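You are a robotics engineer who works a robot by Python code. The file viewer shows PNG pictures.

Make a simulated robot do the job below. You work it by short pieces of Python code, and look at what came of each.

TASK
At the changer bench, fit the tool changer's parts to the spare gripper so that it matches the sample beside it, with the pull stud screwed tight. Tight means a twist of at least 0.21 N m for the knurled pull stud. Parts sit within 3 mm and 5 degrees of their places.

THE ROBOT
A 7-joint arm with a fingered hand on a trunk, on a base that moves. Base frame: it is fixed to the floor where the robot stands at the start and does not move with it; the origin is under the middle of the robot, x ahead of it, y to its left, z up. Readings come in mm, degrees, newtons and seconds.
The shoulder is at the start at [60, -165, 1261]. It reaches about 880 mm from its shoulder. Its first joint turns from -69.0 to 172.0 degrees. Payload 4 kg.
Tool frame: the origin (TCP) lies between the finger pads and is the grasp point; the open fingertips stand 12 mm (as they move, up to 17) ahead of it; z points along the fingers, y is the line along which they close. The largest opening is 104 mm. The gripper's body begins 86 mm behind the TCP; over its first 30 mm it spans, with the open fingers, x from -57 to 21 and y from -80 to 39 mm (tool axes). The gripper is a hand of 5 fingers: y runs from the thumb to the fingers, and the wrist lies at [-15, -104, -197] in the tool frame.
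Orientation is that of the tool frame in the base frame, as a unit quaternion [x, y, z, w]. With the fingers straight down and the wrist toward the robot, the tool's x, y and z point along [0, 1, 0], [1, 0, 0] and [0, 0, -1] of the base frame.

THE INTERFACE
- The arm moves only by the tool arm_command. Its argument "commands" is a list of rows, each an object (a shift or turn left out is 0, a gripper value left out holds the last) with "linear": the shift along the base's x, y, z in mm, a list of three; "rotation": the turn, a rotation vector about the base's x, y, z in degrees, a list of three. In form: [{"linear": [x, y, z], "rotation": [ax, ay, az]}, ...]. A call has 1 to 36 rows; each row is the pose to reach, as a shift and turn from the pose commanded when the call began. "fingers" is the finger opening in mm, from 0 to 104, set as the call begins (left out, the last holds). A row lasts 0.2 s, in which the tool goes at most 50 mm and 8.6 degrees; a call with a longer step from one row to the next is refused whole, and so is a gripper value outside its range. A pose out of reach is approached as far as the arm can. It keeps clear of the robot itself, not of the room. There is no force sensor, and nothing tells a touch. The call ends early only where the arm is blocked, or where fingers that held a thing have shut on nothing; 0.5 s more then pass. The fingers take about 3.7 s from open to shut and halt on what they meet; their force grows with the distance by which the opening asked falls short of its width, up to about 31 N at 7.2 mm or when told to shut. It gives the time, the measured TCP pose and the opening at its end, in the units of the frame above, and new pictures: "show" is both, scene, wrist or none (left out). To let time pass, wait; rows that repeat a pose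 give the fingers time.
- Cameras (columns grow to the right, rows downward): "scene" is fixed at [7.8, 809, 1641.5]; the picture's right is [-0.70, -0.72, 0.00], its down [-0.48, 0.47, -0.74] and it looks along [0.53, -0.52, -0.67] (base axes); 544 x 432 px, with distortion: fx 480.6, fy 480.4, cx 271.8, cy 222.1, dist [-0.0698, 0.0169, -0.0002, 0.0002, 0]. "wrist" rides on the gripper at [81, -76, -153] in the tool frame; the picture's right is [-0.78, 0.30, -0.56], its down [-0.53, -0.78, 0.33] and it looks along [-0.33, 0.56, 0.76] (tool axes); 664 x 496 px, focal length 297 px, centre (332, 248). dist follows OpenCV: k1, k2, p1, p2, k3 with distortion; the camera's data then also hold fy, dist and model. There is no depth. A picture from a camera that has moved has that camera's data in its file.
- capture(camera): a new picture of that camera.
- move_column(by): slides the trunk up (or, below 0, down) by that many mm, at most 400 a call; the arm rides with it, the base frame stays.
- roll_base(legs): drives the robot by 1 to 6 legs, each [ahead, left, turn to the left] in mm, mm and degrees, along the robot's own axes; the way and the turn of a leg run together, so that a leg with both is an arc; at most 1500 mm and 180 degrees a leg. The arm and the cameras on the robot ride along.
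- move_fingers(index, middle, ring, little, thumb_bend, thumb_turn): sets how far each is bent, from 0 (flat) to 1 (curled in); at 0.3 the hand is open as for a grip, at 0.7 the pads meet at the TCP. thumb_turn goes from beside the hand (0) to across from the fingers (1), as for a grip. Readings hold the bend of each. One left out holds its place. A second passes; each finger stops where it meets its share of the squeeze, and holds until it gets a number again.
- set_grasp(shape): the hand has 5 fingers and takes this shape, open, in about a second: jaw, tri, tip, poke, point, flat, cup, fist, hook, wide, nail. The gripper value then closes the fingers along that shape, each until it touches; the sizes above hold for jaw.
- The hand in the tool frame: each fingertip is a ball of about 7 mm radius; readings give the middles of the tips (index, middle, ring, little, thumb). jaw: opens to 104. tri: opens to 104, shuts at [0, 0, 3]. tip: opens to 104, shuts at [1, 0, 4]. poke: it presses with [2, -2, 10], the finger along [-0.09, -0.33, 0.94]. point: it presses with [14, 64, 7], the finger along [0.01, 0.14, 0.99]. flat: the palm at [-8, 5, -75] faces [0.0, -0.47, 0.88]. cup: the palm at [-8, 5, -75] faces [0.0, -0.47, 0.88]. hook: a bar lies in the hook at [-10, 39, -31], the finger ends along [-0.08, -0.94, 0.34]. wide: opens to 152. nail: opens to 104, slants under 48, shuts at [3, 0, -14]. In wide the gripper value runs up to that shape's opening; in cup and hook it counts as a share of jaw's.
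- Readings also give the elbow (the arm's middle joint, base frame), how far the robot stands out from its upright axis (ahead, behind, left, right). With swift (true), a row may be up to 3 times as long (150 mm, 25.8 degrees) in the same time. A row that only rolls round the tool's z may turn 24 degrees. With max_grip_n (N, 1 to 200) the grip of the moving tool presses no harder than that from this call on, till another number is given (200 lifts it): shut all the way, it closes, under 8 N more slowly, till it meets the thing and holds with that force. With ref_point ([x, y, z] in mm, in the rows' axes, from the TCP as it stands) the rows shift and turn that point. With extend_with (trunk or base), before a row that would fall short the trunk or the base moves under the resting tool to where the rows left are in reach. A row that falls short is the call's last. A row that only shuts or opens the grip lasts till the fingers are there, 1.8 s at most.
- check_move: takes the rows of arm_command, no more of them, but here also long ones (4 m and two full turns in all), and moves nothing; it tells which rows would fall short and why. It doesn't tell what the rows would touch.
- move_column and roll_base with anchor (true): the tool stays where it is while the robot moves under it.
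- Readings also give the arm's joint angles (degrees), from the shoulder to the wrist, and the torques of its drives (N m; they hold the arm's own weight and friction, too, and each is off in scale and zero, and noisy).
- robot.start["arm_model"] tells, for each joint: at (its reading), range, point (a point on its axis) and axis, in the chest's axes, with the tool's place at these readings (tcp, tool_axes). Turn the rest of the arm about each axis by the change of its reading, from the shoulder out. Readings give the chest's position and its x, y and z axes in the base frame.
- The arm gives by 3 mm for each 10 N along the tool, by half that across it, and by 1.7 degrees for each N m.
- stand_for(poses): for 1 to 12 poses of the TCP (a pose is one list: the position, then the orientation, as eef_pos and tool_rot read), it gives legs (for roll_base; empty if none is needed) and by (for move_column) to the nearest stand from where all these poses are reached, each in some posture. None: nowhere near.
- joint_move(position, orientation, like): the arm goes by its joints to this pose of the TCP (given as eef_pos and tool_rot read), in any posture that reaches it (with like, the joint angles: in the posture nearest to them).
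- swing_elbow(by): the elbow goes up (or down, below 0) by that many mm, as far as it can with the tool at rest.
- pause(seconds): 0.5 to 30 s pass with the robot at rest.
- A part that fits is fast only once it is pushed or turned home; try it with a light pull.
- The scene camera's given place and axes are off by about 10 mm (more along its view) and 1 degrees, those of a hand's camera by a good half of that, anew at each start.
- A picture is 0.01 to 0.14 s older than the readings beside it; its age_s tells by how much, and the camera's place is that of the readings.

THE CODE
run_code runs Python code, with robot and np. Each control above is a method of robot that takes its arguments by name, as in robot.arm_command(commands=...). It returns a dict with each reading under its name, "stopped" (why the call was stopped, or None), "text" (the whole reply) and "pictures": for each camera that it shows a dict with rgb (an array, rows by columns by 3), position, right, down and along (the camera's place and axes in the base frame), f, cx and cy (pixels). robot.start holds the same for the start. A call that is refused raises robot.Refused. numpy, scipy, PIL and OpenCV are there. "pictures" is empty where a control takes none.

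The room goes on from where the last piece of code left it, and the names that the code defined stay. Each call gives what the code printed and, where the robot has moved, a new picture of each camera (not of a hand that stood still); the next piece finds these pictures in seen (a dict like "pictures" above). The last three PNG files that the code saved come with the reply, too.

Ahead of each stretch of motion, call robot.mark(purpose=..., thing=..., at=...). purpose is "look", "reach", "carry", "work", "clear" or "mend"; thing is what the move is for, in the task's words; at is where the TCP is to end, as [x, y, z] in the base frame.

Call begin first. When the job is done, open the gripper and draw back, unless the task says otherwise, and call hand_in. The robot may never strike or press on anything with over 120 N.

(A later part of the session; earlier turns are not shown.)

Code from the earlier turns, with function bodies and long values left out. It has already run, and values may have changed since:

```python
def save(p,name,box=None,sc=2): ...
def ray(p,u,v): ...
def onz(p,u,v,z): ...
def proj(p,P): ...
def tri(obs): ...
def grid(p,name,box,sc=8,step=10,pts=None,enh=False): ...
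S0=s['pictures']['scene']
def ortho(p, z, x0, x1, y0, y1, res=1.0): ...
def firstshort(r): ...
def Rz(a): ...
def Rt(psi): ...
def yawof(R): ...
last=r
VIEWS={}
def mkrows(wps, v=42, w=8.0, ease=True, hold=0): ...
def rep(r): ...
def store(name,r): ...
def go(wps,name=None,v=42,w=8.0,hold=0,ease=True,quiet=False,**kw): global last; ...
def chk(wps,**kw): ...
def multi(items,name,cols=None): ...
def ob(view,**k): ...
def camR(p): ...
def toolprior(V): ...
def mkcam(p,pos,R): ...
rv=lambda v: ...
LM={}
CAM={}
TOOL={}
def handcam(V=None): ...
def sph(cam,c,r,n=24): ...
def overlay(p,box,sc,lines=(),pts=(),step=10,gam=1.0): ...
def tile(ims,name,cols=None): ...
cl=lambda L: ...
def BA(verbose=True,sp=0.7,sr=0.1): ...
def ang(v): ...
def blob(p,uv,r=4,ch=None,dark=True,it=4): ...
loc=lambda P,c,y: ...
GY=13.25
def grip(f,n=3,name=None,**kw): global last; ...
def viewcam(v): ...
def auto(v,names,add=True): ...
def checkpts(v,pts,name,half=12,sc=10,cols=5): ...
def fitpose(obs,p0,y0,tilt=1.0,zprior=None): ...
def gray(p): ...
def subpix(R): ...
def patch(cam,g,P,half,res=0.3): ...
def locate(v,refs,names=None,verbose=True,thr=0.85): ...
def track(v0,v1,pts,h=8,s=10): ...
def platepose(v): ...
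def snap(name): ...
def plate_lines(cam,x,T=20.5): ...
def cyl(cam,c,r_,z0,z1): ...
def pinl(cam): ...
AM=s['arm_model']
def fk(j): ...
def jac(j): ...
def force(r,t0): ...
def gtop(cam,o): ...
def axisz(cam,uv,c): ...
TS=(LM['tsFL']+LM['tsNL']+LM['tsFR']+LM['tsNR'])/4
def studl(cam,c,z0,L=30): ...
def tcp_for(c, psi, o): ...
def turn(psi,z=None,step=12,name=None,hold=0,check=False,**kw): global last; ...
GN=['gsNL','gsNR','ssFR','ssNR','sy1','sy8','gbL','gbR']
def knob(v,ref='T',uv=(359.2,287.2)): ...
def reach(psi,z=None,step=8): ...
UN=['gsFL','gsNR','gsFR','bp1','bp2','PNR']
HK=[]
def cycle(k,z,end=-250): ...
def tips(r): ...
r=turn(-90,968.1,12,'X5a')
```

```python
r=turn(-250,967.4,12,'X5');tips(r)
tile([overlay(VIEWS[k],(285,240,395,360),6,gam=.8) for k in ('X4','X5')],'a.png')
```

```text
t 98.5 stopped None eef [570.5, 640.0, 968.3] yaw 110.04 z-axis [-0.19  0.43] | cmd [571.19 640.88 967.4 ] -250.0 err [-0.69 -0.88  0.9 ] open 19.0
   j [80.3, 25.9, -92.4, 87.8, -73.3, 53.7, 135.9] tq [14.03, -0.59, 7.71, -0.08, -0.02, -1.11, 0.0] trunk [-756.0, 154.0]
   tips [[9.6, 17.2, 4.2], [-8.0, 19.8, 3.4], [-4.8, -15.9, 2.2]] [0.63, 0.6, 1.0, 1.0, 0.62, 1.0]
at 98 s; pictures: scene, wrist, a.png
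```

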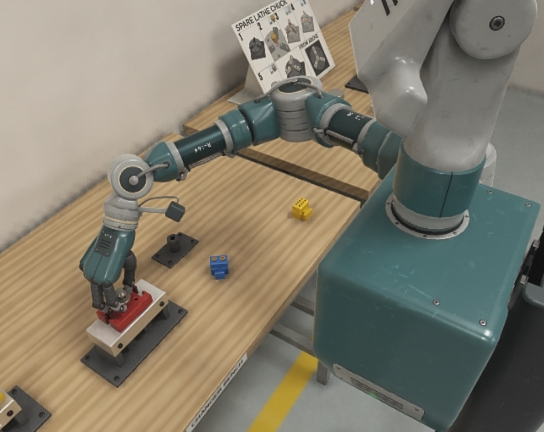

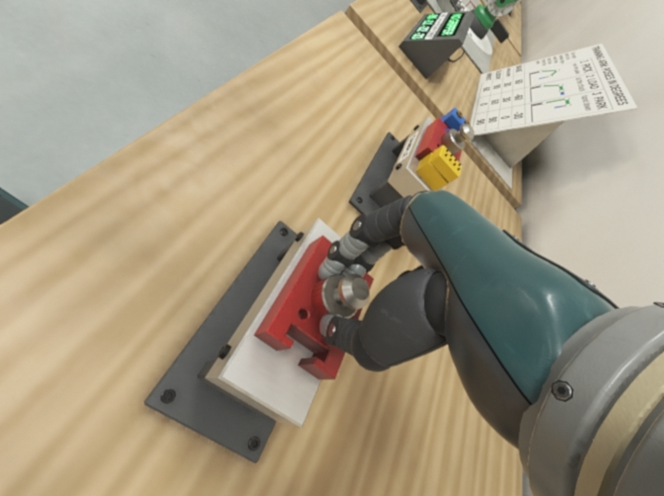

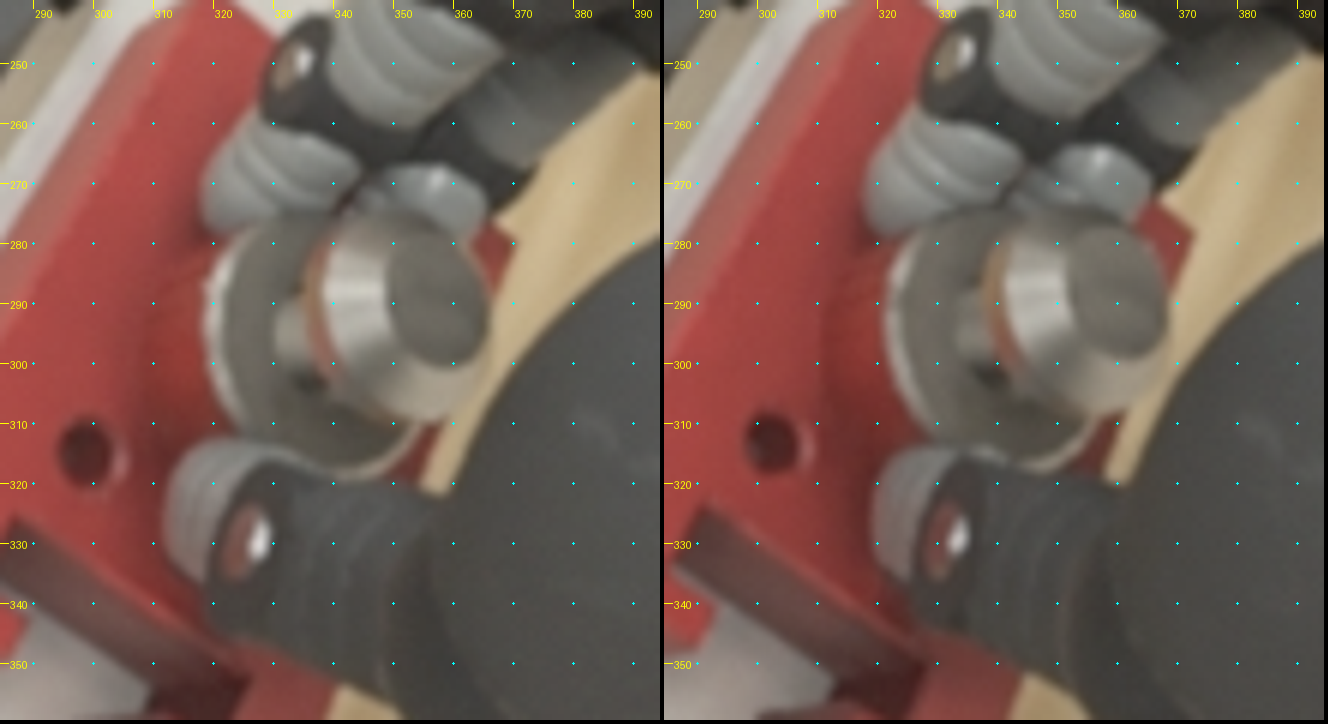

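```python
tX5=np.array(last['joint torques'])
r=turn(-275,967.4,5,'X6');tips(r)
tX6=np.array(r['joint torques'])
print(jac(r['joint angles']).round(3).tolist())
tile([overlay(VIEWS[k],(285,240,395,360),6,gam=.8) for k in ('X5','X6')],'a.png')
```

```text
t 100.3 stopped None eef [567.3, 642.5, 967.9] yaw 85.53 z-axis [-0.11  0.12] | cmd [570.08 640.95 967.4 ] -275.0 err [-2.78  1.55  0.5 ] open 18.4
   j [60.1, 26.4, -67.4, 98.8, -110.0, 64.6, 171.4] tq [13.02, 0.42, 8.53, 1.54, -0.35, -1.19, 0.07] trunk [-756.0, 154.0]
   tips [[9.6, 13.8, 3.4], [-8.1, 18.9, 3.4], [-8.2, -18.2, 1.8]] [0.66, 0.62, 1.0, 1.0, 0.62, 1.0]
[[0.284, 0.067, 0.444, 0.225, -0.974, 0.003], [0.328, -0.469, -0.121, -0.484, -0.115, -0.868], [0.227, 0.083, 0.389, 0.858, -0.26, -0.444], [-0.325, 0.125, 0.176, 0.38, -0.262, 0.887], [-0.209, 0.041, 0.029, 0.212, 0.958, 0.193], [-0.049, -0.193, -0.101, -0.976, 0.198, 0.091], [-0.034, 0.015, 0.009, 0.047, 0.598, -0.8]]
at 100 s; pictures: scene, wrist, a.png
```

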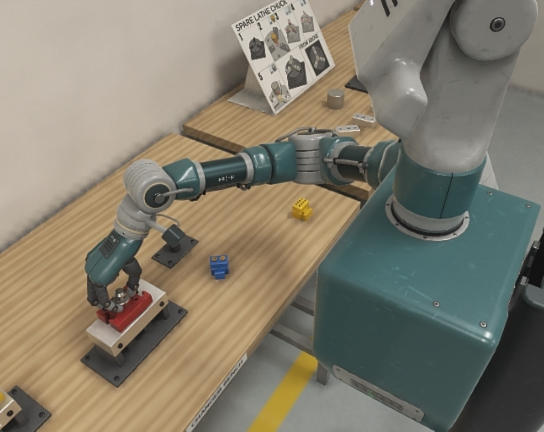

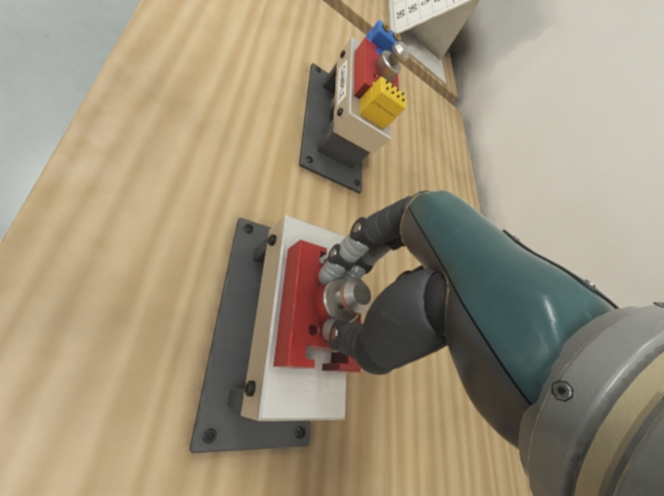

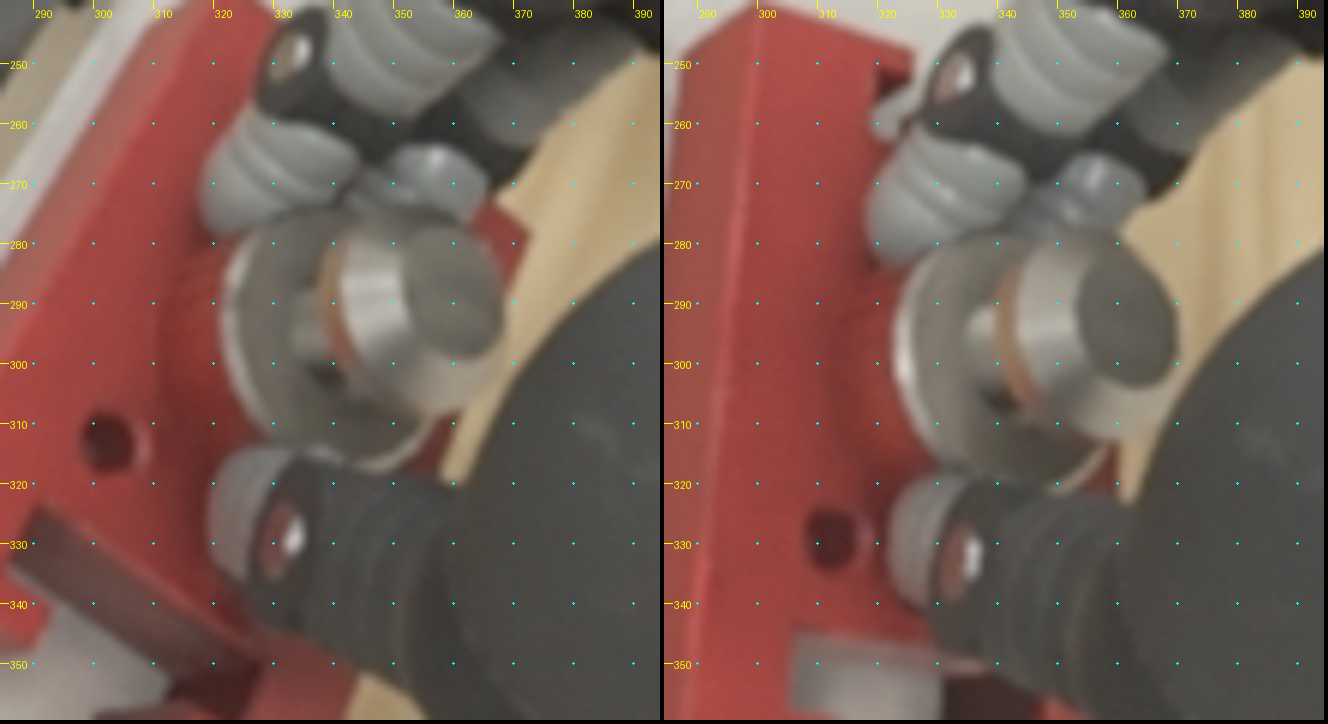

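```python
def tqs(n):
    global last
    T=[]
    for i in range(n):
        last=robot.pause(seconds=0.5);T.append(last['joint torques'])
    T=np.array(T);print(T,T.mean(0).round(3).tolist(),T.std(0).round(3).tolist());tips(last);return T
TL=tqs(4)
```

```text
[[13.19  1.35  8.33  0.38 -0.86 -0.92 -0.13]
 [13.66  1.35  8.11  0.54 -0.92 -0.69 -0.07]
 [13.37  1.59  8.13  0.48 -0.86 -0.71 -0.08]
 [13.48  1.52  8.21  0.33 -0.93 -0.75 -0.03]] [13.425, 1.453, 8.195, 0.432, -0.893, -0.768, -0.078] [0.171, 0.105, 0.086, 0.082, 0.033, 0.091, 0.036]
   tips [[10.8, 14.1, 2.5], [-8.1, 18.9, 3.4], [-6.7, -17.1, 1.9]] [0.65, 0.61, 1.0, 1.0, 0.62, 1.0]
at 102 s; pictures: scene, wrist
```

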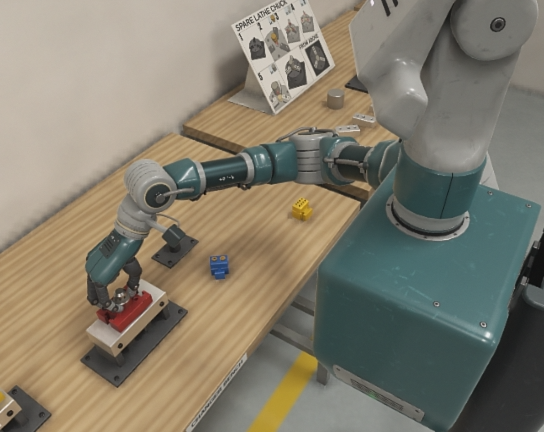

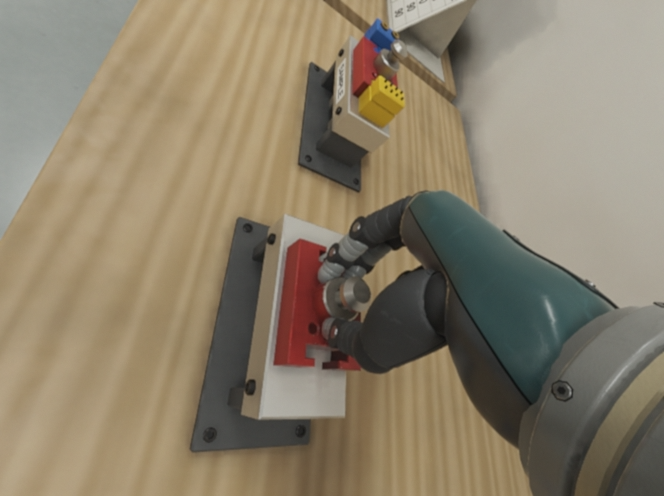

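```python
FREE=[([80.3,83.8,-63.0,132.1,-106.8,78.8,-131.2],[5.78,1.41,6.52,-0.92,-0.4,-0.43,-0.01]),
([80.2,84.4,-63.0,132.1,-106.5,78.5,-131.7],[5.32,1.97,6.18,-1.19,-0.35,-0.45,-0.06]),
([79.7,39.6,-71.9,117.5,-117.7,77.1,-135.5],[11.04,0.03,6.96,0.3,-0.44,-0.37,0.05]),
([83.6,-0.7,-77.0,81.3,-110.7,66.7,-160.3],[12.89,-0.43,7.43,0.93,-0.24,-0.62,0.03]),
([61.3,71.3,-76.6,108.9,-140.3,82.4,-83.2],[8.04,3.66,6.62,0.77,-0.6,0.1,-0.06]),
([54.8,66.9,-79.8,102.9,-147.0,75.9,-78.0],[8.82,4.67,6.55,0.82,-0.47,0.12,-0.05]),
([54.9,66.8,-79.8,102.8,-147.0,75.9,-78.1],[8.42,4.64,6.4,0.97,-0.53,0.12,-0.01]),
([59.6,60.8,-78.8,105.2,-146.1,77.1,-89.3],[9.21,3.76,6.85,1.11,-0.52,0.0,0.02]),
([56.4,59.0,-80.3,102.1,-149.5,73.6,-87.0],[9.24,3.83,6.44,1.69,-0.58,0.02,0.04]),
([68.8,18.6,-87.2,105.6,-147.3,89.0,-93.7],[11.96,-0.36,6.77,1.87,-0.62,0.0,0.01]),
([71.9,18.7,-84.9,107.4,-143.6,91.9,-94.5],[12.14,-0.64,6.77,1.36,-0.5,-0.12,-0.06]),
([69.6,48.7,-83.1,100.1,-131.9,57.1,-131.0],[11.25,1.77,7.5,1.53,-0.4,-0.33,0.05]),
([65.8,47.4,-84.3,97.0,-135.9,53.2,-129.6],[11.42,2.25,7.08,1.56,-0.38,-0.43,0.05]),
([100.6,24.0,-118.4,106.5,-118.7,35.7,-128.6],[11.97,0.43,6.91,-0.68,-0.16,-0.42,0.03]),
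([102.5,23.8,-121.3,104.5,-109.5,28.8,-142.8],[12.31,0.36,7.09,-1.01,-0.04,-0.48,0.0]),
([103.1,23.3,-122.2,104.4,-109.2,28.1,-142.3],[11.52,0.07,7.24,-0.99,-0.21,-0.47,-0.05]),
([102.1,23.5,-121.4,104.3,-109.9,28.6,-142.4],[12.92,0.43,6.61,-1.17,-0.12,-0.49,0.0])]
def greg(j):
    R=np.eye(3);t=np.zeros(3);P=[];Ax=[];Rs=[]
    for k in range(7):
        p=R@np.array(AM['point'][k])+t;a=R@np.array(AM['axis'][k]);a/=np.linalg.norm(a);P.append(p/1000);Ax.append(a)
        Q_=rv(a*(j[k]-AM['at'][k]));R=Q_@R;t=Q_@(t-p)+p;Rs.append(R)
    Y=np.zeros((7,35));g=np.array([0,0,9.81])
    for i in range(7):
        for k in range(i,7):
            Y[i,4*k]=Ax[i]@np.cross(P[k]-P[i],g)
            for c in range(3):Y[i,4*k+1+c]=Ax[i]@np.cross(Rs[k][:,c]*.06,g)
        Y[i,28+i]=[.4,.4,.3,.3,.08,.08,.03][i]
    return Y
SG=np.array([.4,.4,.3,.3,.08,.08,.045])
def gfit():
    global GP
    Y=np.concatenate([greg(j)/SG[:,None] for j,t in FREE]);y=np.concatenate([np.array(t)/SG for j,t in FREE])
    GP=np.linalg.solve(Y.T@Y+np.eye(35),Y.T@y);print('res sd',((y-Y@GP).reshape(-1,7).std(0)*SG).round(3).tolist())
gfit()
def wrench(j,t,n=1):
    Jm=jac(j)/SG[:,None];d=(np.array(t)-greg(j)@GP)
    Cv=np.linalg.inv(Jm.T@Jm+np.diag(1/np.array([20,20,20,.06,.06,1.])**2));w=Cv@Jm.T@(d/SG)
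    print('   hand exerts F',w[:3].round(1),'Mz %.2f +- %.2f'%(w[5],Cv[5,5]**.5),'dtau',d);return w
wrench(VIEWS['U']['j'],[14.08,-0.62,4.44,-0.47,-0.06,-0.49,-0.2]);wrench(VIEWS['U2']['j'],[14.81,-0.9,5.77,-0.35,0.26,-0.4,-0.23]);wrench(VIEWS['U3']['j'],[13.6,0.67,7.23,0.18,0.17,0.03,0.04])
wrench(VIEWS['X3']['j'],[14.17,-0.06,7.94,0.82,0.47,-0.51,0.07]);wrench(VIEWS['X4']['j'],[13.09,0.54,7.16,0.32,0.07,-0.54,-0.04]);wrench(VIEWS['X5a']['j'],[12.99,-0.99,5.34,-0.32,0.04,0.5,-0.06])
print('tight');wrench(VIEWS['X5']['j'],tX5);wrench(VIEWS['X6']['j'],tX6);wrench(last['joint angles'],TL.mean(0));
```

```text
res sd [0.347, 0.26, 0.187, 0.164, 0.054, 0.039, 0.04]
   hand exerts F [ 2.7  2.8 -3.1] Mz 0.08 +- 0.06 dtau [-0.31 -0.12 -0.36 -0.48 -0.35 -0.97 -0.2 ]
   hand exerts F [ 2.3  3.7 -0.4] Mz 0.07 +- 0.06 dtau [ 0.44 -0.41  0.93 -0.35 -0.03 -0.87 -0.23]
   hand exerts F [ 0.5 -2.   0.5] Mz -0.03 +- 0.06 dtau [ 0.07  0.68  0.08 -0.56 -0.2   0.33  0.04]
   hand exerts F [-0.5 -0.3  2.1] Mz -0.04 +- 0.06 dtau [ 1.05 -0.13  0.54  0.2   0.23 -0.05  0.07]
   hand exerts F [ 0.9  0.1 -0.7] Mz -0.01 +- 0.06 dtau [-0.04  0.47 -0.22 -0.36 -0.17 -0.08 -0.04]
   hand exerts F [-0.4  0.5 -0.5] Mz 0.03 +- 0.06 dtau [-0.26 -0.54 -0.08 -0.08  0.13 -0.13 -0.06]
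tight
   hand exerts F [ 2.   2.6 -0.6] Mz -0.09 +- 0.06 dtau [ 0.93 -0.67  0.33 -0.75 -0.26 -0.65  0.  ]
   hand exerts F [2.6 1.2 1.5] Mz -0.15 +- 0.06 dtau [ 1.02  0.41  1.73 -0.97 -0.38 -0.56  0.07]
   hand exerts F [ 4.6 -0.5  0.4] Mz -0.10 +- 0.06 dtau [ 1.42  1.44  1.39 -2.08 -0.92 -0.14 -0.07]
at 102 s; pictures: none, as the robot has not moved
```

```python
robot.mark(purpose="work",thing="knurled pull stud",at=[571,643,967])
r=turn(-150,966.8,15,'V7',hold=3,fingers=40)
FREE.append((r['joint angles'],r['joint torques']));gfit()
locate('V7',['U'],names=UN);knob('V7','U',(359.4,286.1))
tips(r)
tile([overlay(VIEWS[k],(285,240,395,360),6,gam=.8) for k in ('U2','V7')],'a.png')
```

```text
t 106.2 stopped None eef [573.2, 646.8, 969.6] yaw -149.84 z-axis [-0.43 -0.28] | cmd [573.22 644.22 966.8 ] -150.0 err [-0.02  2.58  2.8 ] open 40.7
   j [81.3, -6.5, -92.7, 44.2, -73.1, 113.3, 37.2] tq [13.65, -0.65, 3.58, -0.33, -0.11, 0.27, -0.05] trunk [-756.0, 154.0]
res sd [0.376, 0.25, 0.262, 0.212, 0.062, 0.061, 0.04]
V7 ['gsFL', 'gsNR', 'gsFR', 'bp1', 'bp2', 'PNR'] rms 0.29 tool [573.09 645.69 968.89] yaw -149.96 tilt [-0.46 -0.14] tool-cmd [-0.12  1.47  2.09] dx [ 0.02 -0.46  0.18  0.07  0.01 -0.13]
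knob V7 (np.float64(991.0), array([0. , 0.2])) 0.98
   tips [[9.3, 27.9, 4.4], [-9.5, 27.0, 3.1], [-0.2, -28.0, 2.8]] [0.55, 0.55, 0.95, 0.96, 0.54, 1.0]
at 106 s; pictures: scene, wrist, a.png
```

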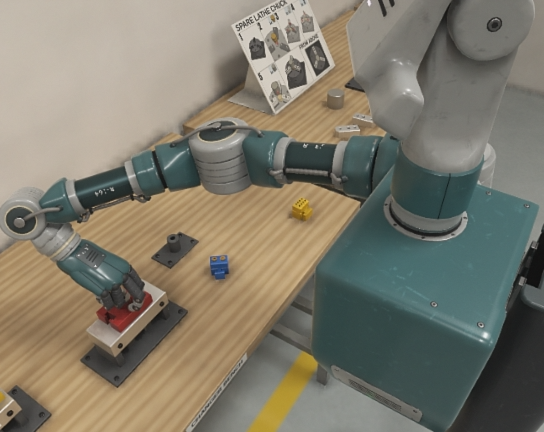

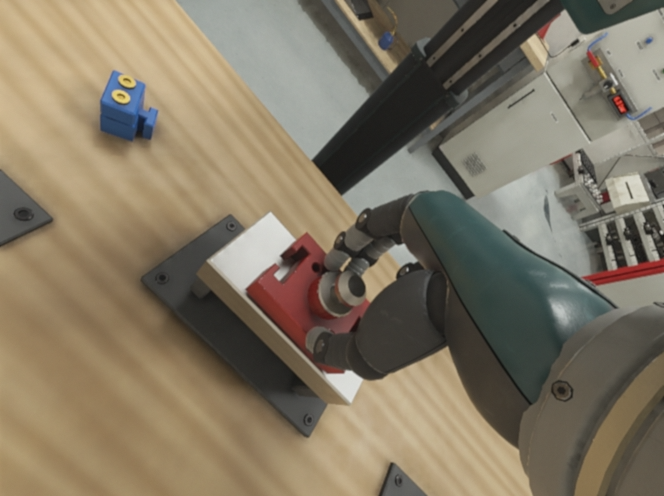

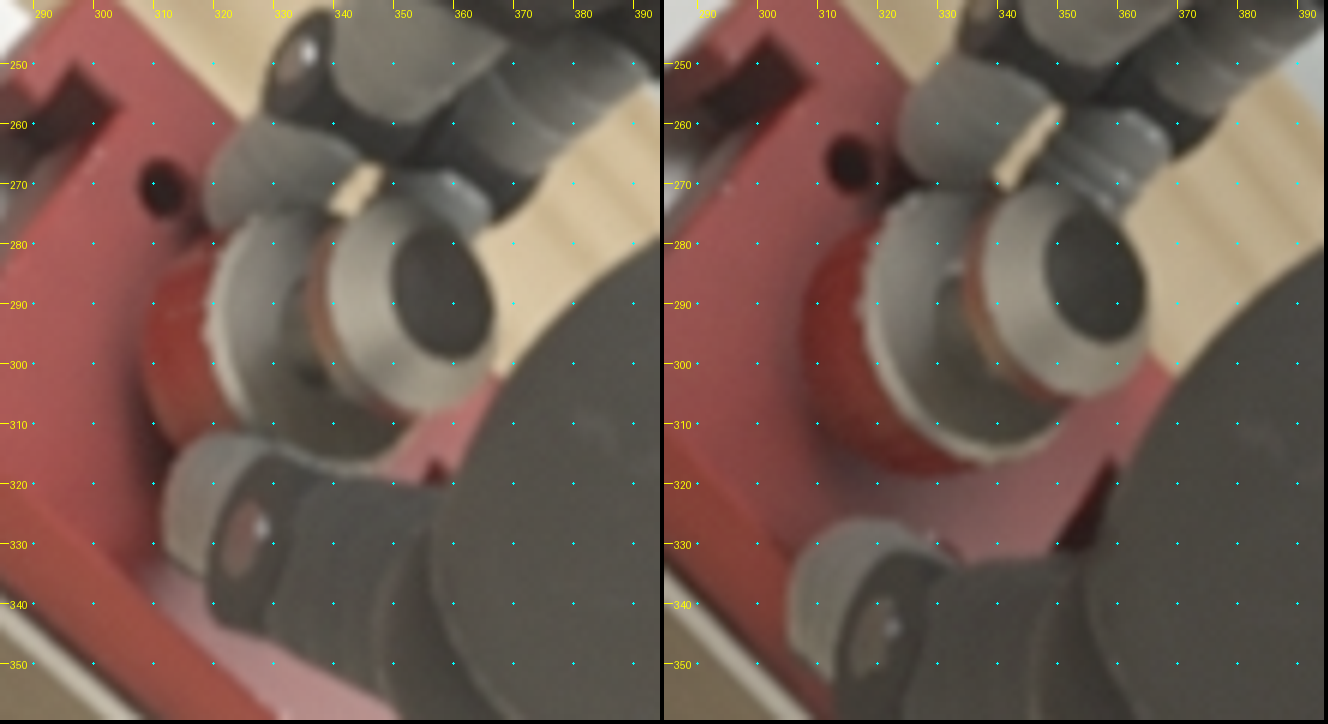

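```python
LOG=[]
def tstep(psi,z,name,step=6,**kw):
    r=turn(psi,z,step,name,**kw);tips(r);w=wrench(r['joint angles'],r['joint torques']);LOG.append((name,r['joint angles'],r['joint torques'],r['fingertips']));return r
r=go((573.2,643.6,965.8,-150),'Y7',fingers=0,hold=3);tips(r);wrench(r['joint angles'],r['joint torques'])
tstep(-180,965.8,'Z1')
tstep(-205,965.8,'Z2')
tile([overlay(VIEWS[k],(295,245,385,350),6,gam=.8) for k in ('Y7','Z1','Z2')],'a.png')
```

```text
t 107.5 stopped None eef [573.2, 643.9, 967.0] yaw -150.00 z-axis [-0.31 -0.08] | cmd [573.2 643.6 965.8] -150.0 err [0.  0.3 1.2] open 24.9
   j [81.3, -6.1, -92.7, 44.8, -73.1, 113.1, 37.5] tq [13.49, -0.44, 4.21, 0.33, 0.1, -0.1, -0.03] trunk [-756.0, 154.0]
   tips [[9.4, 19.0, 2.9], [-9.6, 18.7, 3.0], [-1.3, -16.4, 1.3]] [0.61, 0.62, 0.97, 0.98, 0.62, 1.0]
   hand exerts F [ 0.1  1.6 -2. ] Mz -0.10 +- 0.06 dtau [-0.74  0.16 -0.02  0.18  0.13 -0.56 -0.02]
t 109.2 stopped None eef [572.5, 641.2, 968.3] yaw -179.19 z-axis [-0.41  0.08] | cmd [573.3 642.9 965.8] -180.0 err [-0.8 -1.7  2.5] open 20.7
   j [79.0, 2.4, -87.3, 52.2, -66.9, 102.3, 64.4] tq [14.1, -1.76, 5.6, 0.46, 0.51, -1.19, 0.05] trunk [-756.0, 154.0]
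   tips [[9.7, 15.5, 2.5], [-11.0, 19.1, 3.4], [-9.2, -17.9, 0.8]] [0.64, 0.62, 1.0, 1.0, 0.62, 1.0]
   hand exerts F [ 0.6  5.4 -1.8] Mz -0.37 +- 0.06 dtau [-0.3  -1.25  0.66 -0.21  0.39 -1.44  0.06]
t 110.8 stopped None eef [569.9, 639.9, 968.0] yaw 156.84 z-axis [-0.41  0.  ] | cmd [572.85 641.89 965.8 ] -205.0 err [-2.95 -1.99  2.2 ] open 18.7
   j [77.2, 11.0, -84.8, 63.3, -65.3, 88.6, 86.8] tq [13.99, -0.58, 6.98, -0.07, 0.06, -1.75, 0.33] trunk [-756.0, 154.0]
   tips [[10.0, 13.8, 3.1], [-9.0, 19.7, 3.3], [-9.2, -17.9, 0.8]] [0.66, 0.61, 1.0, 1.0, 0.62, 1.0]
   hand exerts F [ 2.6  5.3 -1.9] Mz -0.72 +- 0.06 dtau [-0.23 -0.25  1.19 -1.03 -0.12 -1.78  0.34]
at 111 s; pictures: scene, wrist, a.png
```

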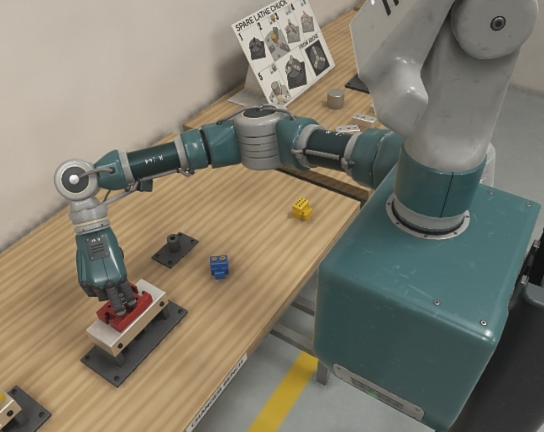

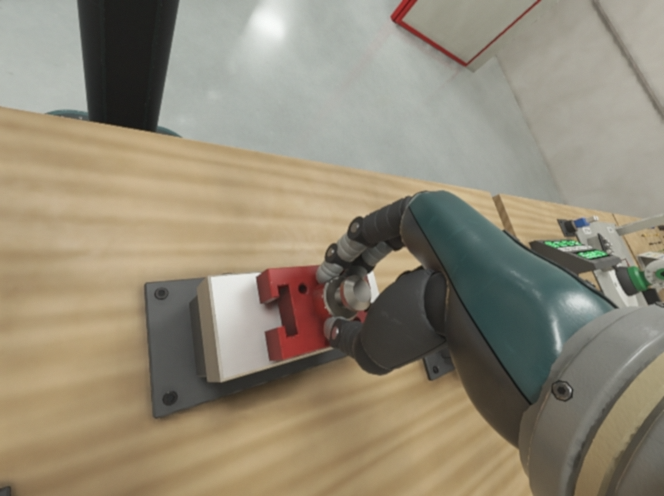

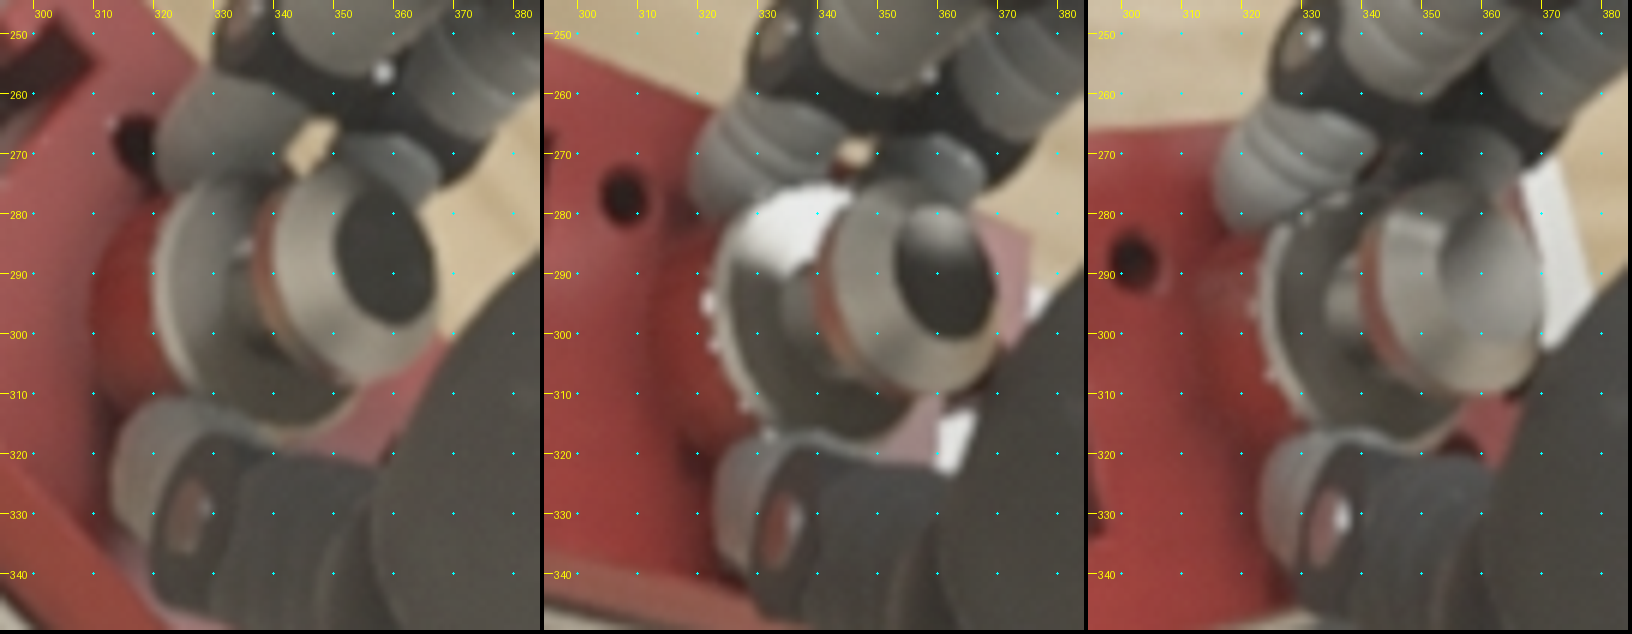

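```python
BC=(LM['bp1']+LM['bp2'])/2;BY=ang(LM['bp1']-LM['bp2'])+90
YC=(LM['y1']+LM['y8'])/2;YY=ang(LM['y4']-LM['y1'])+90
print(BC,BY,YC,YY)
def mod_model(hw,nw,ht=11,w=18.5,t0=16.3,t1=23.5,H=39,h=22):
    top=np.array([(ht,w,0),(ht,-w,0),(-ht,-w,0),(-ht,w,0),(ht,w,0)],float)
    o=np.array([(ht,w),(ht,nw),(t0,nw),(t0,hw),(t1,hw),(t1,-hw),(t0,-hw),(t0,-nw),(ht,-nw),(ht,-w),(-ht,-w),(-ht,w),(ht,w)],float)
    return [top,np.c_[o,0*o[:,0]-H+h],np.c_[o,0*o[:,0]-H]]
def mod_lines(cam,x,Ms):
    R=rv([x[4],x[5],0])@Rz(x[3]);cols=[(0,255,0),(255,0,255),(255,255,255)]
    return [(proj(cam,x[:3]+L@R.T),c) for L,c in zip(Ms,cols)]
def show_mod(v,x,Ms,size=520,mm=42,img=None):
    cam=CAM[v];V=img or (S0 if v=='S' else VIEWS[v]);Ls=mod_lines(cam,x,Ms);pp=np.concatenate([l for l,c in Ls])
    c=(pp.min(0)+pp.max(0))/2;h=int((pp.max(0)-pp.min(0)).max()*.62)+1
    return overlay(V,(int(c[0])-h,int(c[1])-h,int(c[0])+h,int(c[1])+h),size/(2*h),Ls,gam=.75)
MB=mod_model(10.3,3.8);MY=mod_model(15.3,8.3)
xb=np.r_[BC-[0,0,1.0],BY,0,0];xy=np.r_[YC-[0,0,.3],YY,0,0]
tile([show_mod(v,xb,MB) for v in('W1','A','K','U','S','V7')],'a.png',3)
tile([show_mod(v,xy,MY) for v in('C','D','E','S')],'b.png',2)
```

```text
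[586.35 416.63 890.23] 141.55908947122526 [589.58 158.26 889.95] 189.66017527341359
at 111 s; pictures: a.png, b.png
```

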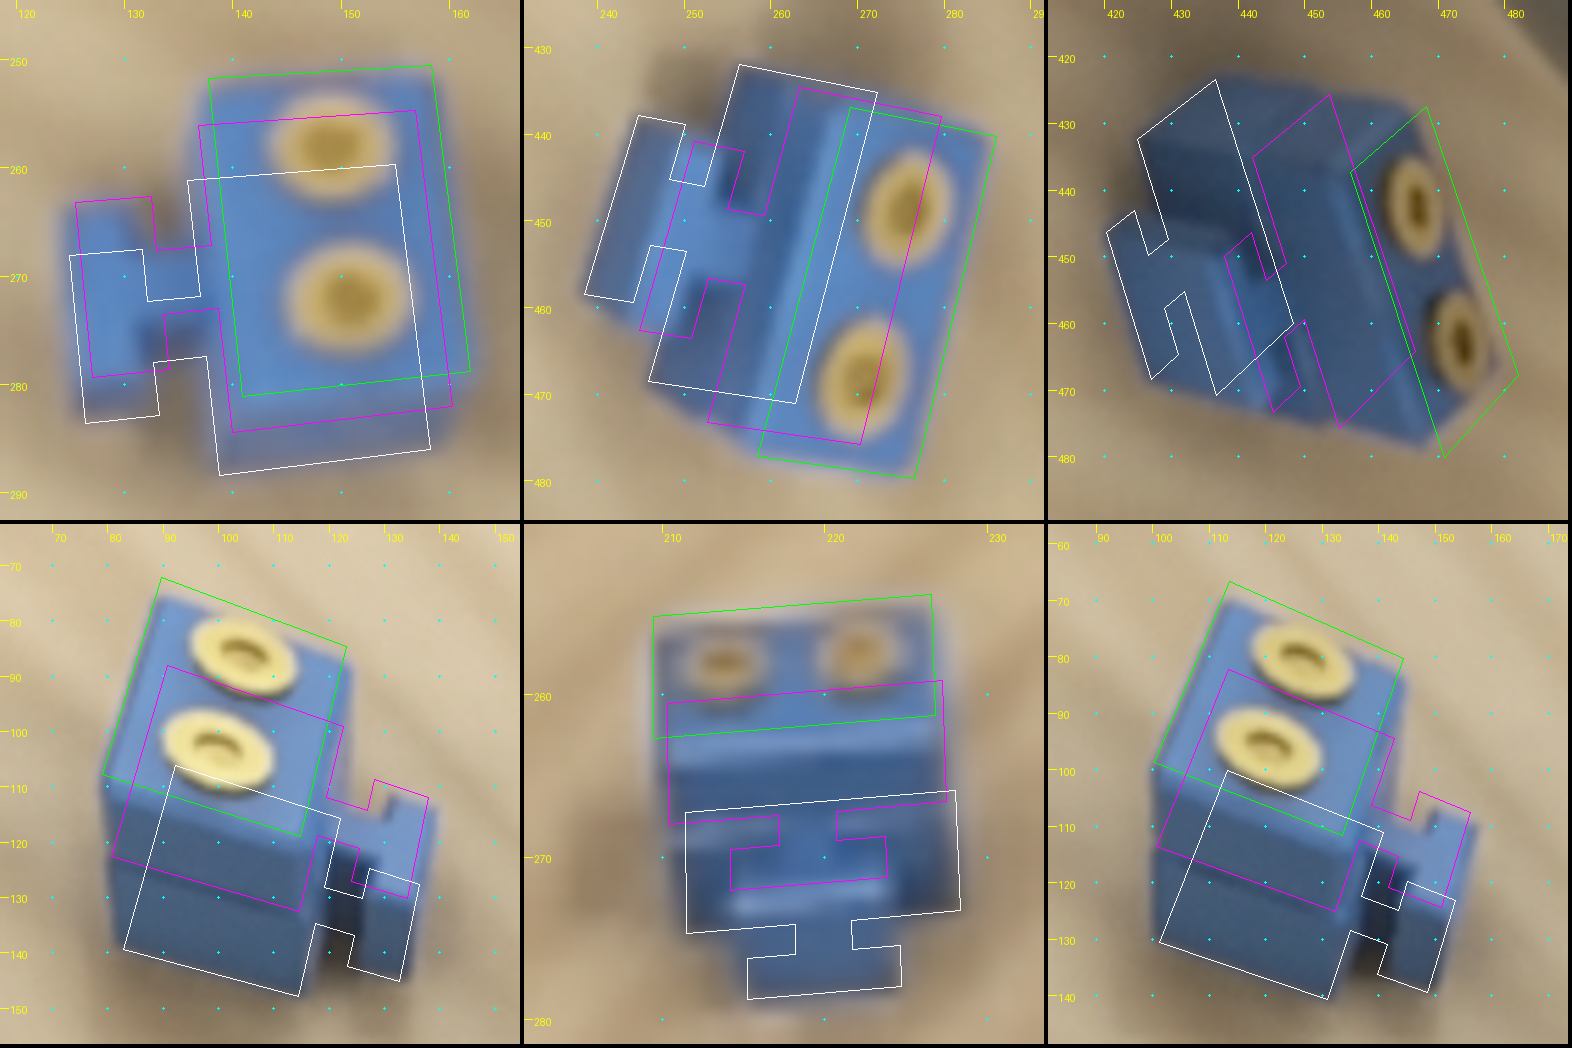

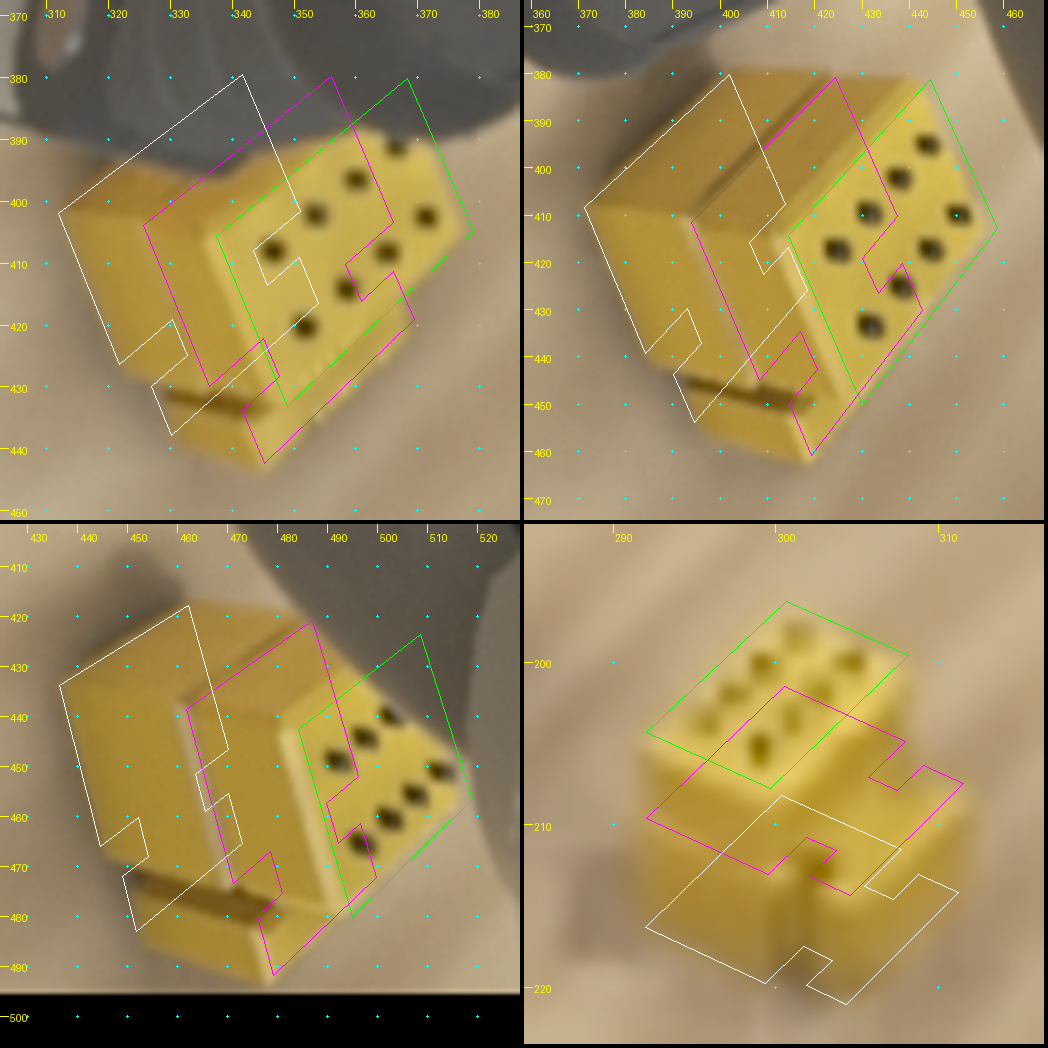

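```python
off=(LM['ssNL']+LM['ssNR']+LM['ssFR']-LM['gsNL']-LM['gsNR']-LM['gsFR'])/3
SCn=LM['ghole']+off
print('sample yellow',loc((LM['sy1']+LM['sy8'])/2,SCn,GY))
for z in(972.5,973.5):print('sample blue',loc((onz(CAM['B'],298.5,178.5,z)+onz(CAM['B'],311,181.8,z))/2,SCn,GY))
MB=mod_model(10.5,4,12,19,17.6,24.6,37.5,21);MY=mod_model(15.5,8.3,12,19,17.6,24.6,37.5,21)
wp=[(572,641,1008,-200),(584,460,985,-142),(586.3,416.6,922,-128.4)]
if chk(wp+[(586.3,416.6,884,-128.4)]):
    robot.mark(purpose="clear",thing="knurled pull stud",at=[572,641,1008])
    r=grip(42,1);FREE.append((r['joint angles'],r['joint torques']));gfit()
    for l in LOG: wrench(l[1],l[2])
    robot.mark(purpose="reach",thing="blue module",at=[586,417,884])
    r=go(wp,'B1',fingers=56,v=38)
    locate('B1',['U'],names=['bp1','bp2','tsNL','gsNR','gsFR'],thr=.7)
    xb=np.r_[BC-[0,0,2.2],BY,0,0]
    tile([show_mod('B1',xb,MB,800)],'a.png')
```

```text
sample yellow [ -0.14 -55.25  41.5 ]
sample blue [ 0.83 55.82 40.34]
sample blue [ 0.2  55.07 41.34]
13 every row is in reach
t 112.3 stopped None eef [573.1, 643.2, 967.6] yaw 155.25 z-axis [-0.25  0.39] | cmd [572.85 641.89 965.8 ] -205.0 err [0.25 1.31 1.8 ] open 48.8
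   j [77.2, 11.4, -84.6, 64.0, -65.4, 87.4, 88.0] tq [12.7, -0.17, 4.77, 1.04, 0.32, 0.21, 0.1] trunk [-756.0, 154.0]
   tips [[7.3, 33.9, 3.6], [-9.2, 34.5, 4.7], [-1.9, -29.7, 3.3]] [0.5, 0.49, 0.96, 0.97, 0.54, 1.0]
res sd [0.439, 0.243, 0.322, 0.234, 0.057, 0.077, 0.045]
   hand exerts F [ 1.2  5.7 -1.3] Mz -0.37 +- 0.06 dtau [ 0.07 -1.3   0.94 -0.2   0.34 -1.52  0.05]
   hand exerts F [ 3.2  5.5 -1.5] Mz -0.72 +- 0.06 dtau [ 0.15 -0.3   1.46 -1.02 -0.2  -1.86  0.33]
t 115.2 stopped None eef [585.7, 416.1, 923.3] yaw -128.28 z-axis [-0.18  0.18] | cmd [586.3 416.6 922. ] -128.4 err [-0.6 -0.5  1.3] open 56.3
   j [90.7, 26.8, -115.5, 85.7, -75.5, 100.1, 18.0] tq [12.64, -0.02, 5.95, -0.22, 0.13, 0.52, -0.04] trunk [-756.0, 154.0]
few landmarks ['gsNR']
at 115 s; pictures: scene, wrist, a.png
```

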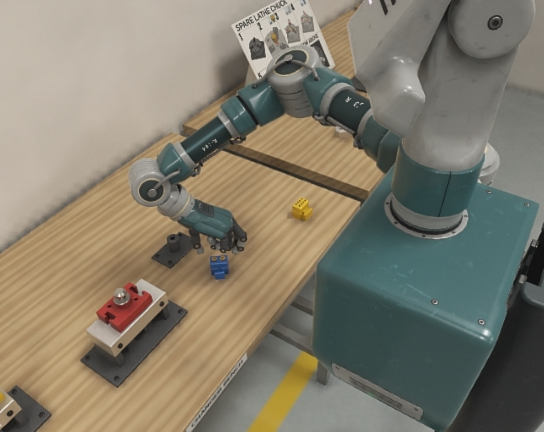

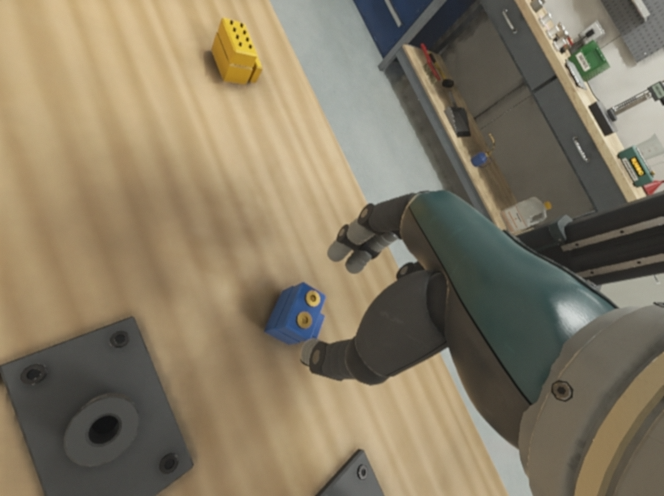

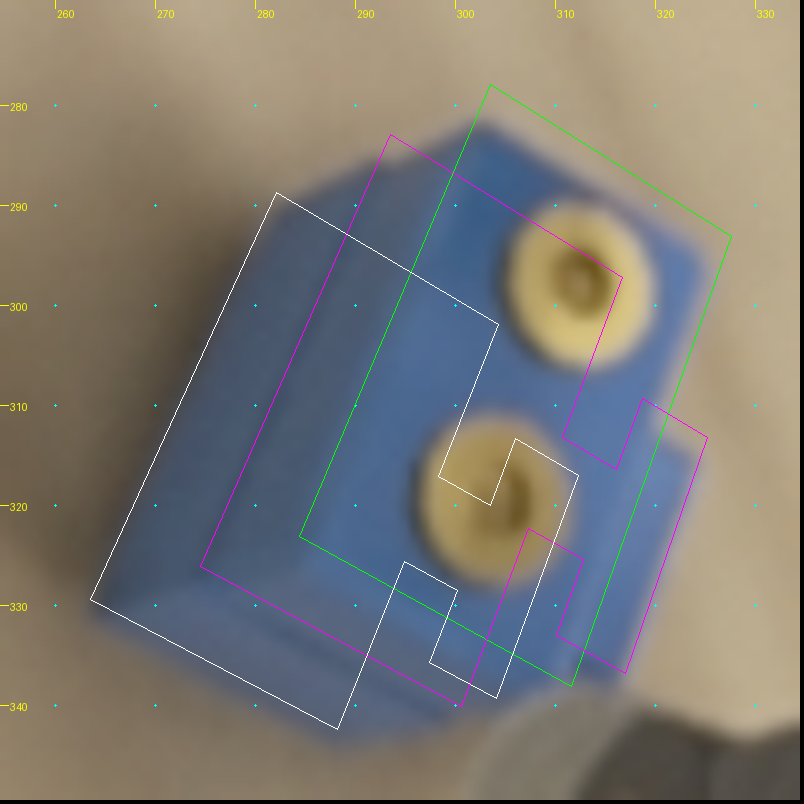

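```python
B1=VIEWS['B1']
nm=['tsNR','tsFR','tsNL','gsNR','y1','y4','y8','y6']
checkpts('B1',[proj(CAM['B1'],LM[n])[0] for n in nm],'b.png',half=18,sc=9,cols=4)
```

```text
at 115 s; pictures: b.png
```

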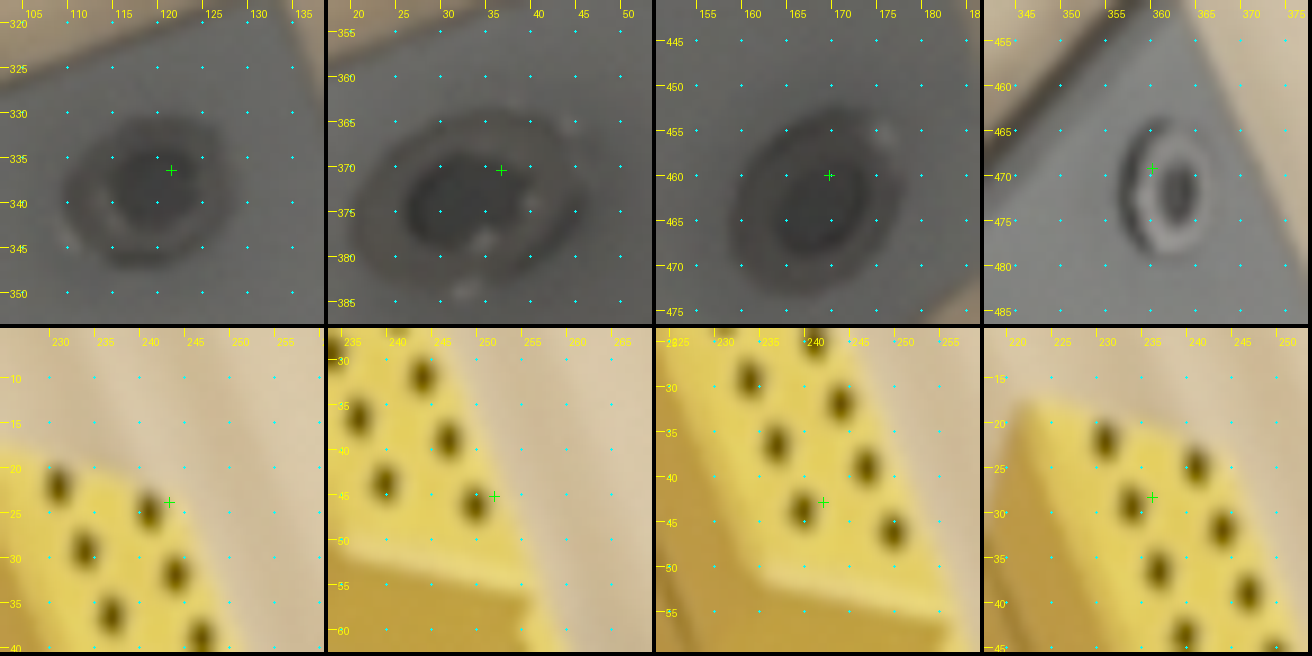

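```python
ob('B1',tsNR=(119.2,338.9),tsFR=(33.4,373.8),tsNL=(168.2,463),gsNR=(361.3,471.5),y1=(241.2,24.8),y4=(249.9,46.2),y8=(239.9,43.8),y6=(233.9,29.2),bp1=(304.2,319.5),bp2=(312.6,297.8))
BA(verbose=['Ph','Pd1','Pd2','PFL','PFR','PNR','ghole','bp1','bp2','y1','y8'])
cS=CAM['S']
BC=(LM['bp1']+LM['bp2'])/2;BY=ang(LM['bp1']-LM['bp2'])+90
YC=(LM['y1']+LM['y8'])/2;YY=ang(LM['y4']-LM['y1'])+90
print(BC,BY,YC,YY)
```

```text
cost 112.9 HE [ 4.6  -7.24 -5.57 -0.2   0.34 -0.22] sd [0.32 0.37 0.48 0.06 0.06 0.06] S [-19.64  -0.41   4.1   -0.9   -1.14   0.65] df -0.11
extra [ 0.01 -0.39 -0.43  0.61  0.77  1.02 -0.21 -0.32 -0.15  0.55  0.   -0.29  1.09 -0.01  0.1  -0.28 -0.01 -1.22]
W1 rms 0.14 worst tsFL [-0.29 -0.05] [ 0.61  0.4   0.01 -0.   -0.08  0.01] 
A rms 0.14 worst tsFL [0.44 0.1 ] [-0.55 -0.23  0.23 -0.03 -0.05 -0.03] tool-cmd [-2.2  -0.15 -0.12] -0.39 tilt [-0.06 -0.06]
B rms 0.10 worst gsFL [ 0.27 -0.19] [ 0.16 -0.18  0.22 -0.04 -0.03  0.05] tool-cmd [0.38 2.01 0.47] -0.16 tilt [0.06 0.01]
C rms 0.07 worst rFR [-0.2   0.02] [-0.77 -1.02 -0.12  0.    0.   -0.05] tool-cmd [ 0.57 -1.23 -1.4 ] -0.17 tilt [-0.27  0.18]
D rms 0.06 worst Rd2 [0.04 0.13] [-0.06  0.44  0.05  0.04 -0.02  0.02] tool-cmd [0.73 2.26 0.8 ] -0.15 tilt [-0.3   0.24]
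E rms 0.12 worst RFL [ 0.25 -0.1 ] [ 0.74  0.22  0.38  0.08 -0.02  0.13] tool-cmd [-1.3   0.92  0.27] -0.17 tilt [-0.32 -0.02]
G rms 0.12 worst gFL [0.08 0.36] [-0.3   0.38  0.04 -0.05 -0.02 -0.02] tool-cmd [-2.71  1.27 -0.  ] -0.07 tilt [ 0.07 -0.  ]
L rms 0.13 worst PFL [-0.11 -0.36] [ 0.53 -0.37  0.55 -0.06 -0.    0.05] tool-cmd [ 0.25 -0.86  0.06] -0.26 tilt [-0.24  0.02]
M rms 0.09 worst tsNR [0.19 0.08] [ 0.09  0.59 -0.35 -0.05 -0.03 -0.  ] tool-cmd [-0.03  0.73  1.42] -0.31 tilt [-0.17 -0.08]
N rms 0.07 worst tsFL [ 0.03 -0.13] [-0.21  0.48  0.15  0.01 -0.01  0.02] tool-cmd [0.32 0.1  0.1 ] -0.41 tilt [-0.26  0.02]
Q rms 0.15 worst PFL [-0.19  0.53] [-0.06  0.14 -1.01 -0.03 -0.01  0.03] tool-cmd [-0.31 -0.09 -0.17] -0.11 tilt [-0.28  0.18]
U rms 0.21 worst gsNR [0.13 0.64] [ 0.73 -0.42 -0.01 -0.   -0.09 -0.09] tool-cmd [-0.19  0.81  2.87] -0.25 tilt [-0.07 -0.05]
B1 rms 0.11 worst gsNR [-0.36  0.06] [-0.87 -0.58 -0.3  -0.18 -0.05 -0.09] tool-cmd [-1.1  -0.48  0.98] -0.04 tilt [-0.11  0.02]
S rms 0.16 worst gFL [-0.55  0.25]  
PFL [588.25 690.97 955.78] [0.46 0.35 0.63]
PFR [608.01 609.5  955.39] [0.42 0.31 0.6 ]
PNR [553.66 596.69 955.42] [0.33 0.29 0.56]
Pd1 [583.43 665.99 955.47] [0.41 0.32 0.6 ]
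Pd2 [563.57 622.24 955.51] [0.34 0.29 0.56]
Ph [570.7  643.67 955.46] [0.39 0.31 0.6 ]
bp1 [592.05 423.94 890.37] [0.29 0.29 0.58]
bp2 [580.83 409.87 890.4 ] [0.3  0.3  0.58]
ghole [570.78 644.18 932.66] [0.42 0.37 0.66]
y1 [587.02 145.56 889.38] [0.48 0.61 0.66]
y8 [592.82 170.85 889.35] [0.45 0.57 0.65]
[586.44 416.9  890.38] 141.42463719650362 [589.92 158.2  889.37] 189.66864664537692
at 115 s; pictures: none, as the robot has not moved
```

```python
robot.mark(purpose="reach",thing="blue module",at=[586,417,884])
r=go((587.4,417.3,883.3,-128.6),'B2',v=16)
BN=['tsNR','tsFR','tsNL','gsNR','y4','y8','bp1','bp2']
locate('B2',['B1'],names=BN,thr=.75)
p,R=TOOL['B2'];print('module in tool',R.T@(BC-p))
MB=mod_model(10.5,4,13,19,18.8,25.8,37.5,21);MY=mod_model(15.5,8.3,13,19,18.8,25.8,37.5,21)
xb=np.r_[BC-[0,0,2.2],BY,0,0]
tile([show_mod('B2',xb,MB,700),show_mod('B1',xb,MB,700)],'a.png')
```

```text
t 116.5 stopped None eef [585.6, 418.9, 883.5] yaw -128.43 z-axis [-0.18  0.18] | cmd [587.4 417.3 883.3] -128.6 err [-1.8  1.6  0.2] open 56.3
   j [86.5, 24.8, -116.4, 81.7, -77.9, 97.2, 16.7] tq [12.95, 0.11, 5.53, -0.16, 0.12, 0.52, 0.03] trunk [-756.0, 154.0]
few landmarks ['tsNR']
module in tool [ 1.91  1.72 -6.99]
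at 116 s; pictures: scene, wrist, a.png
```

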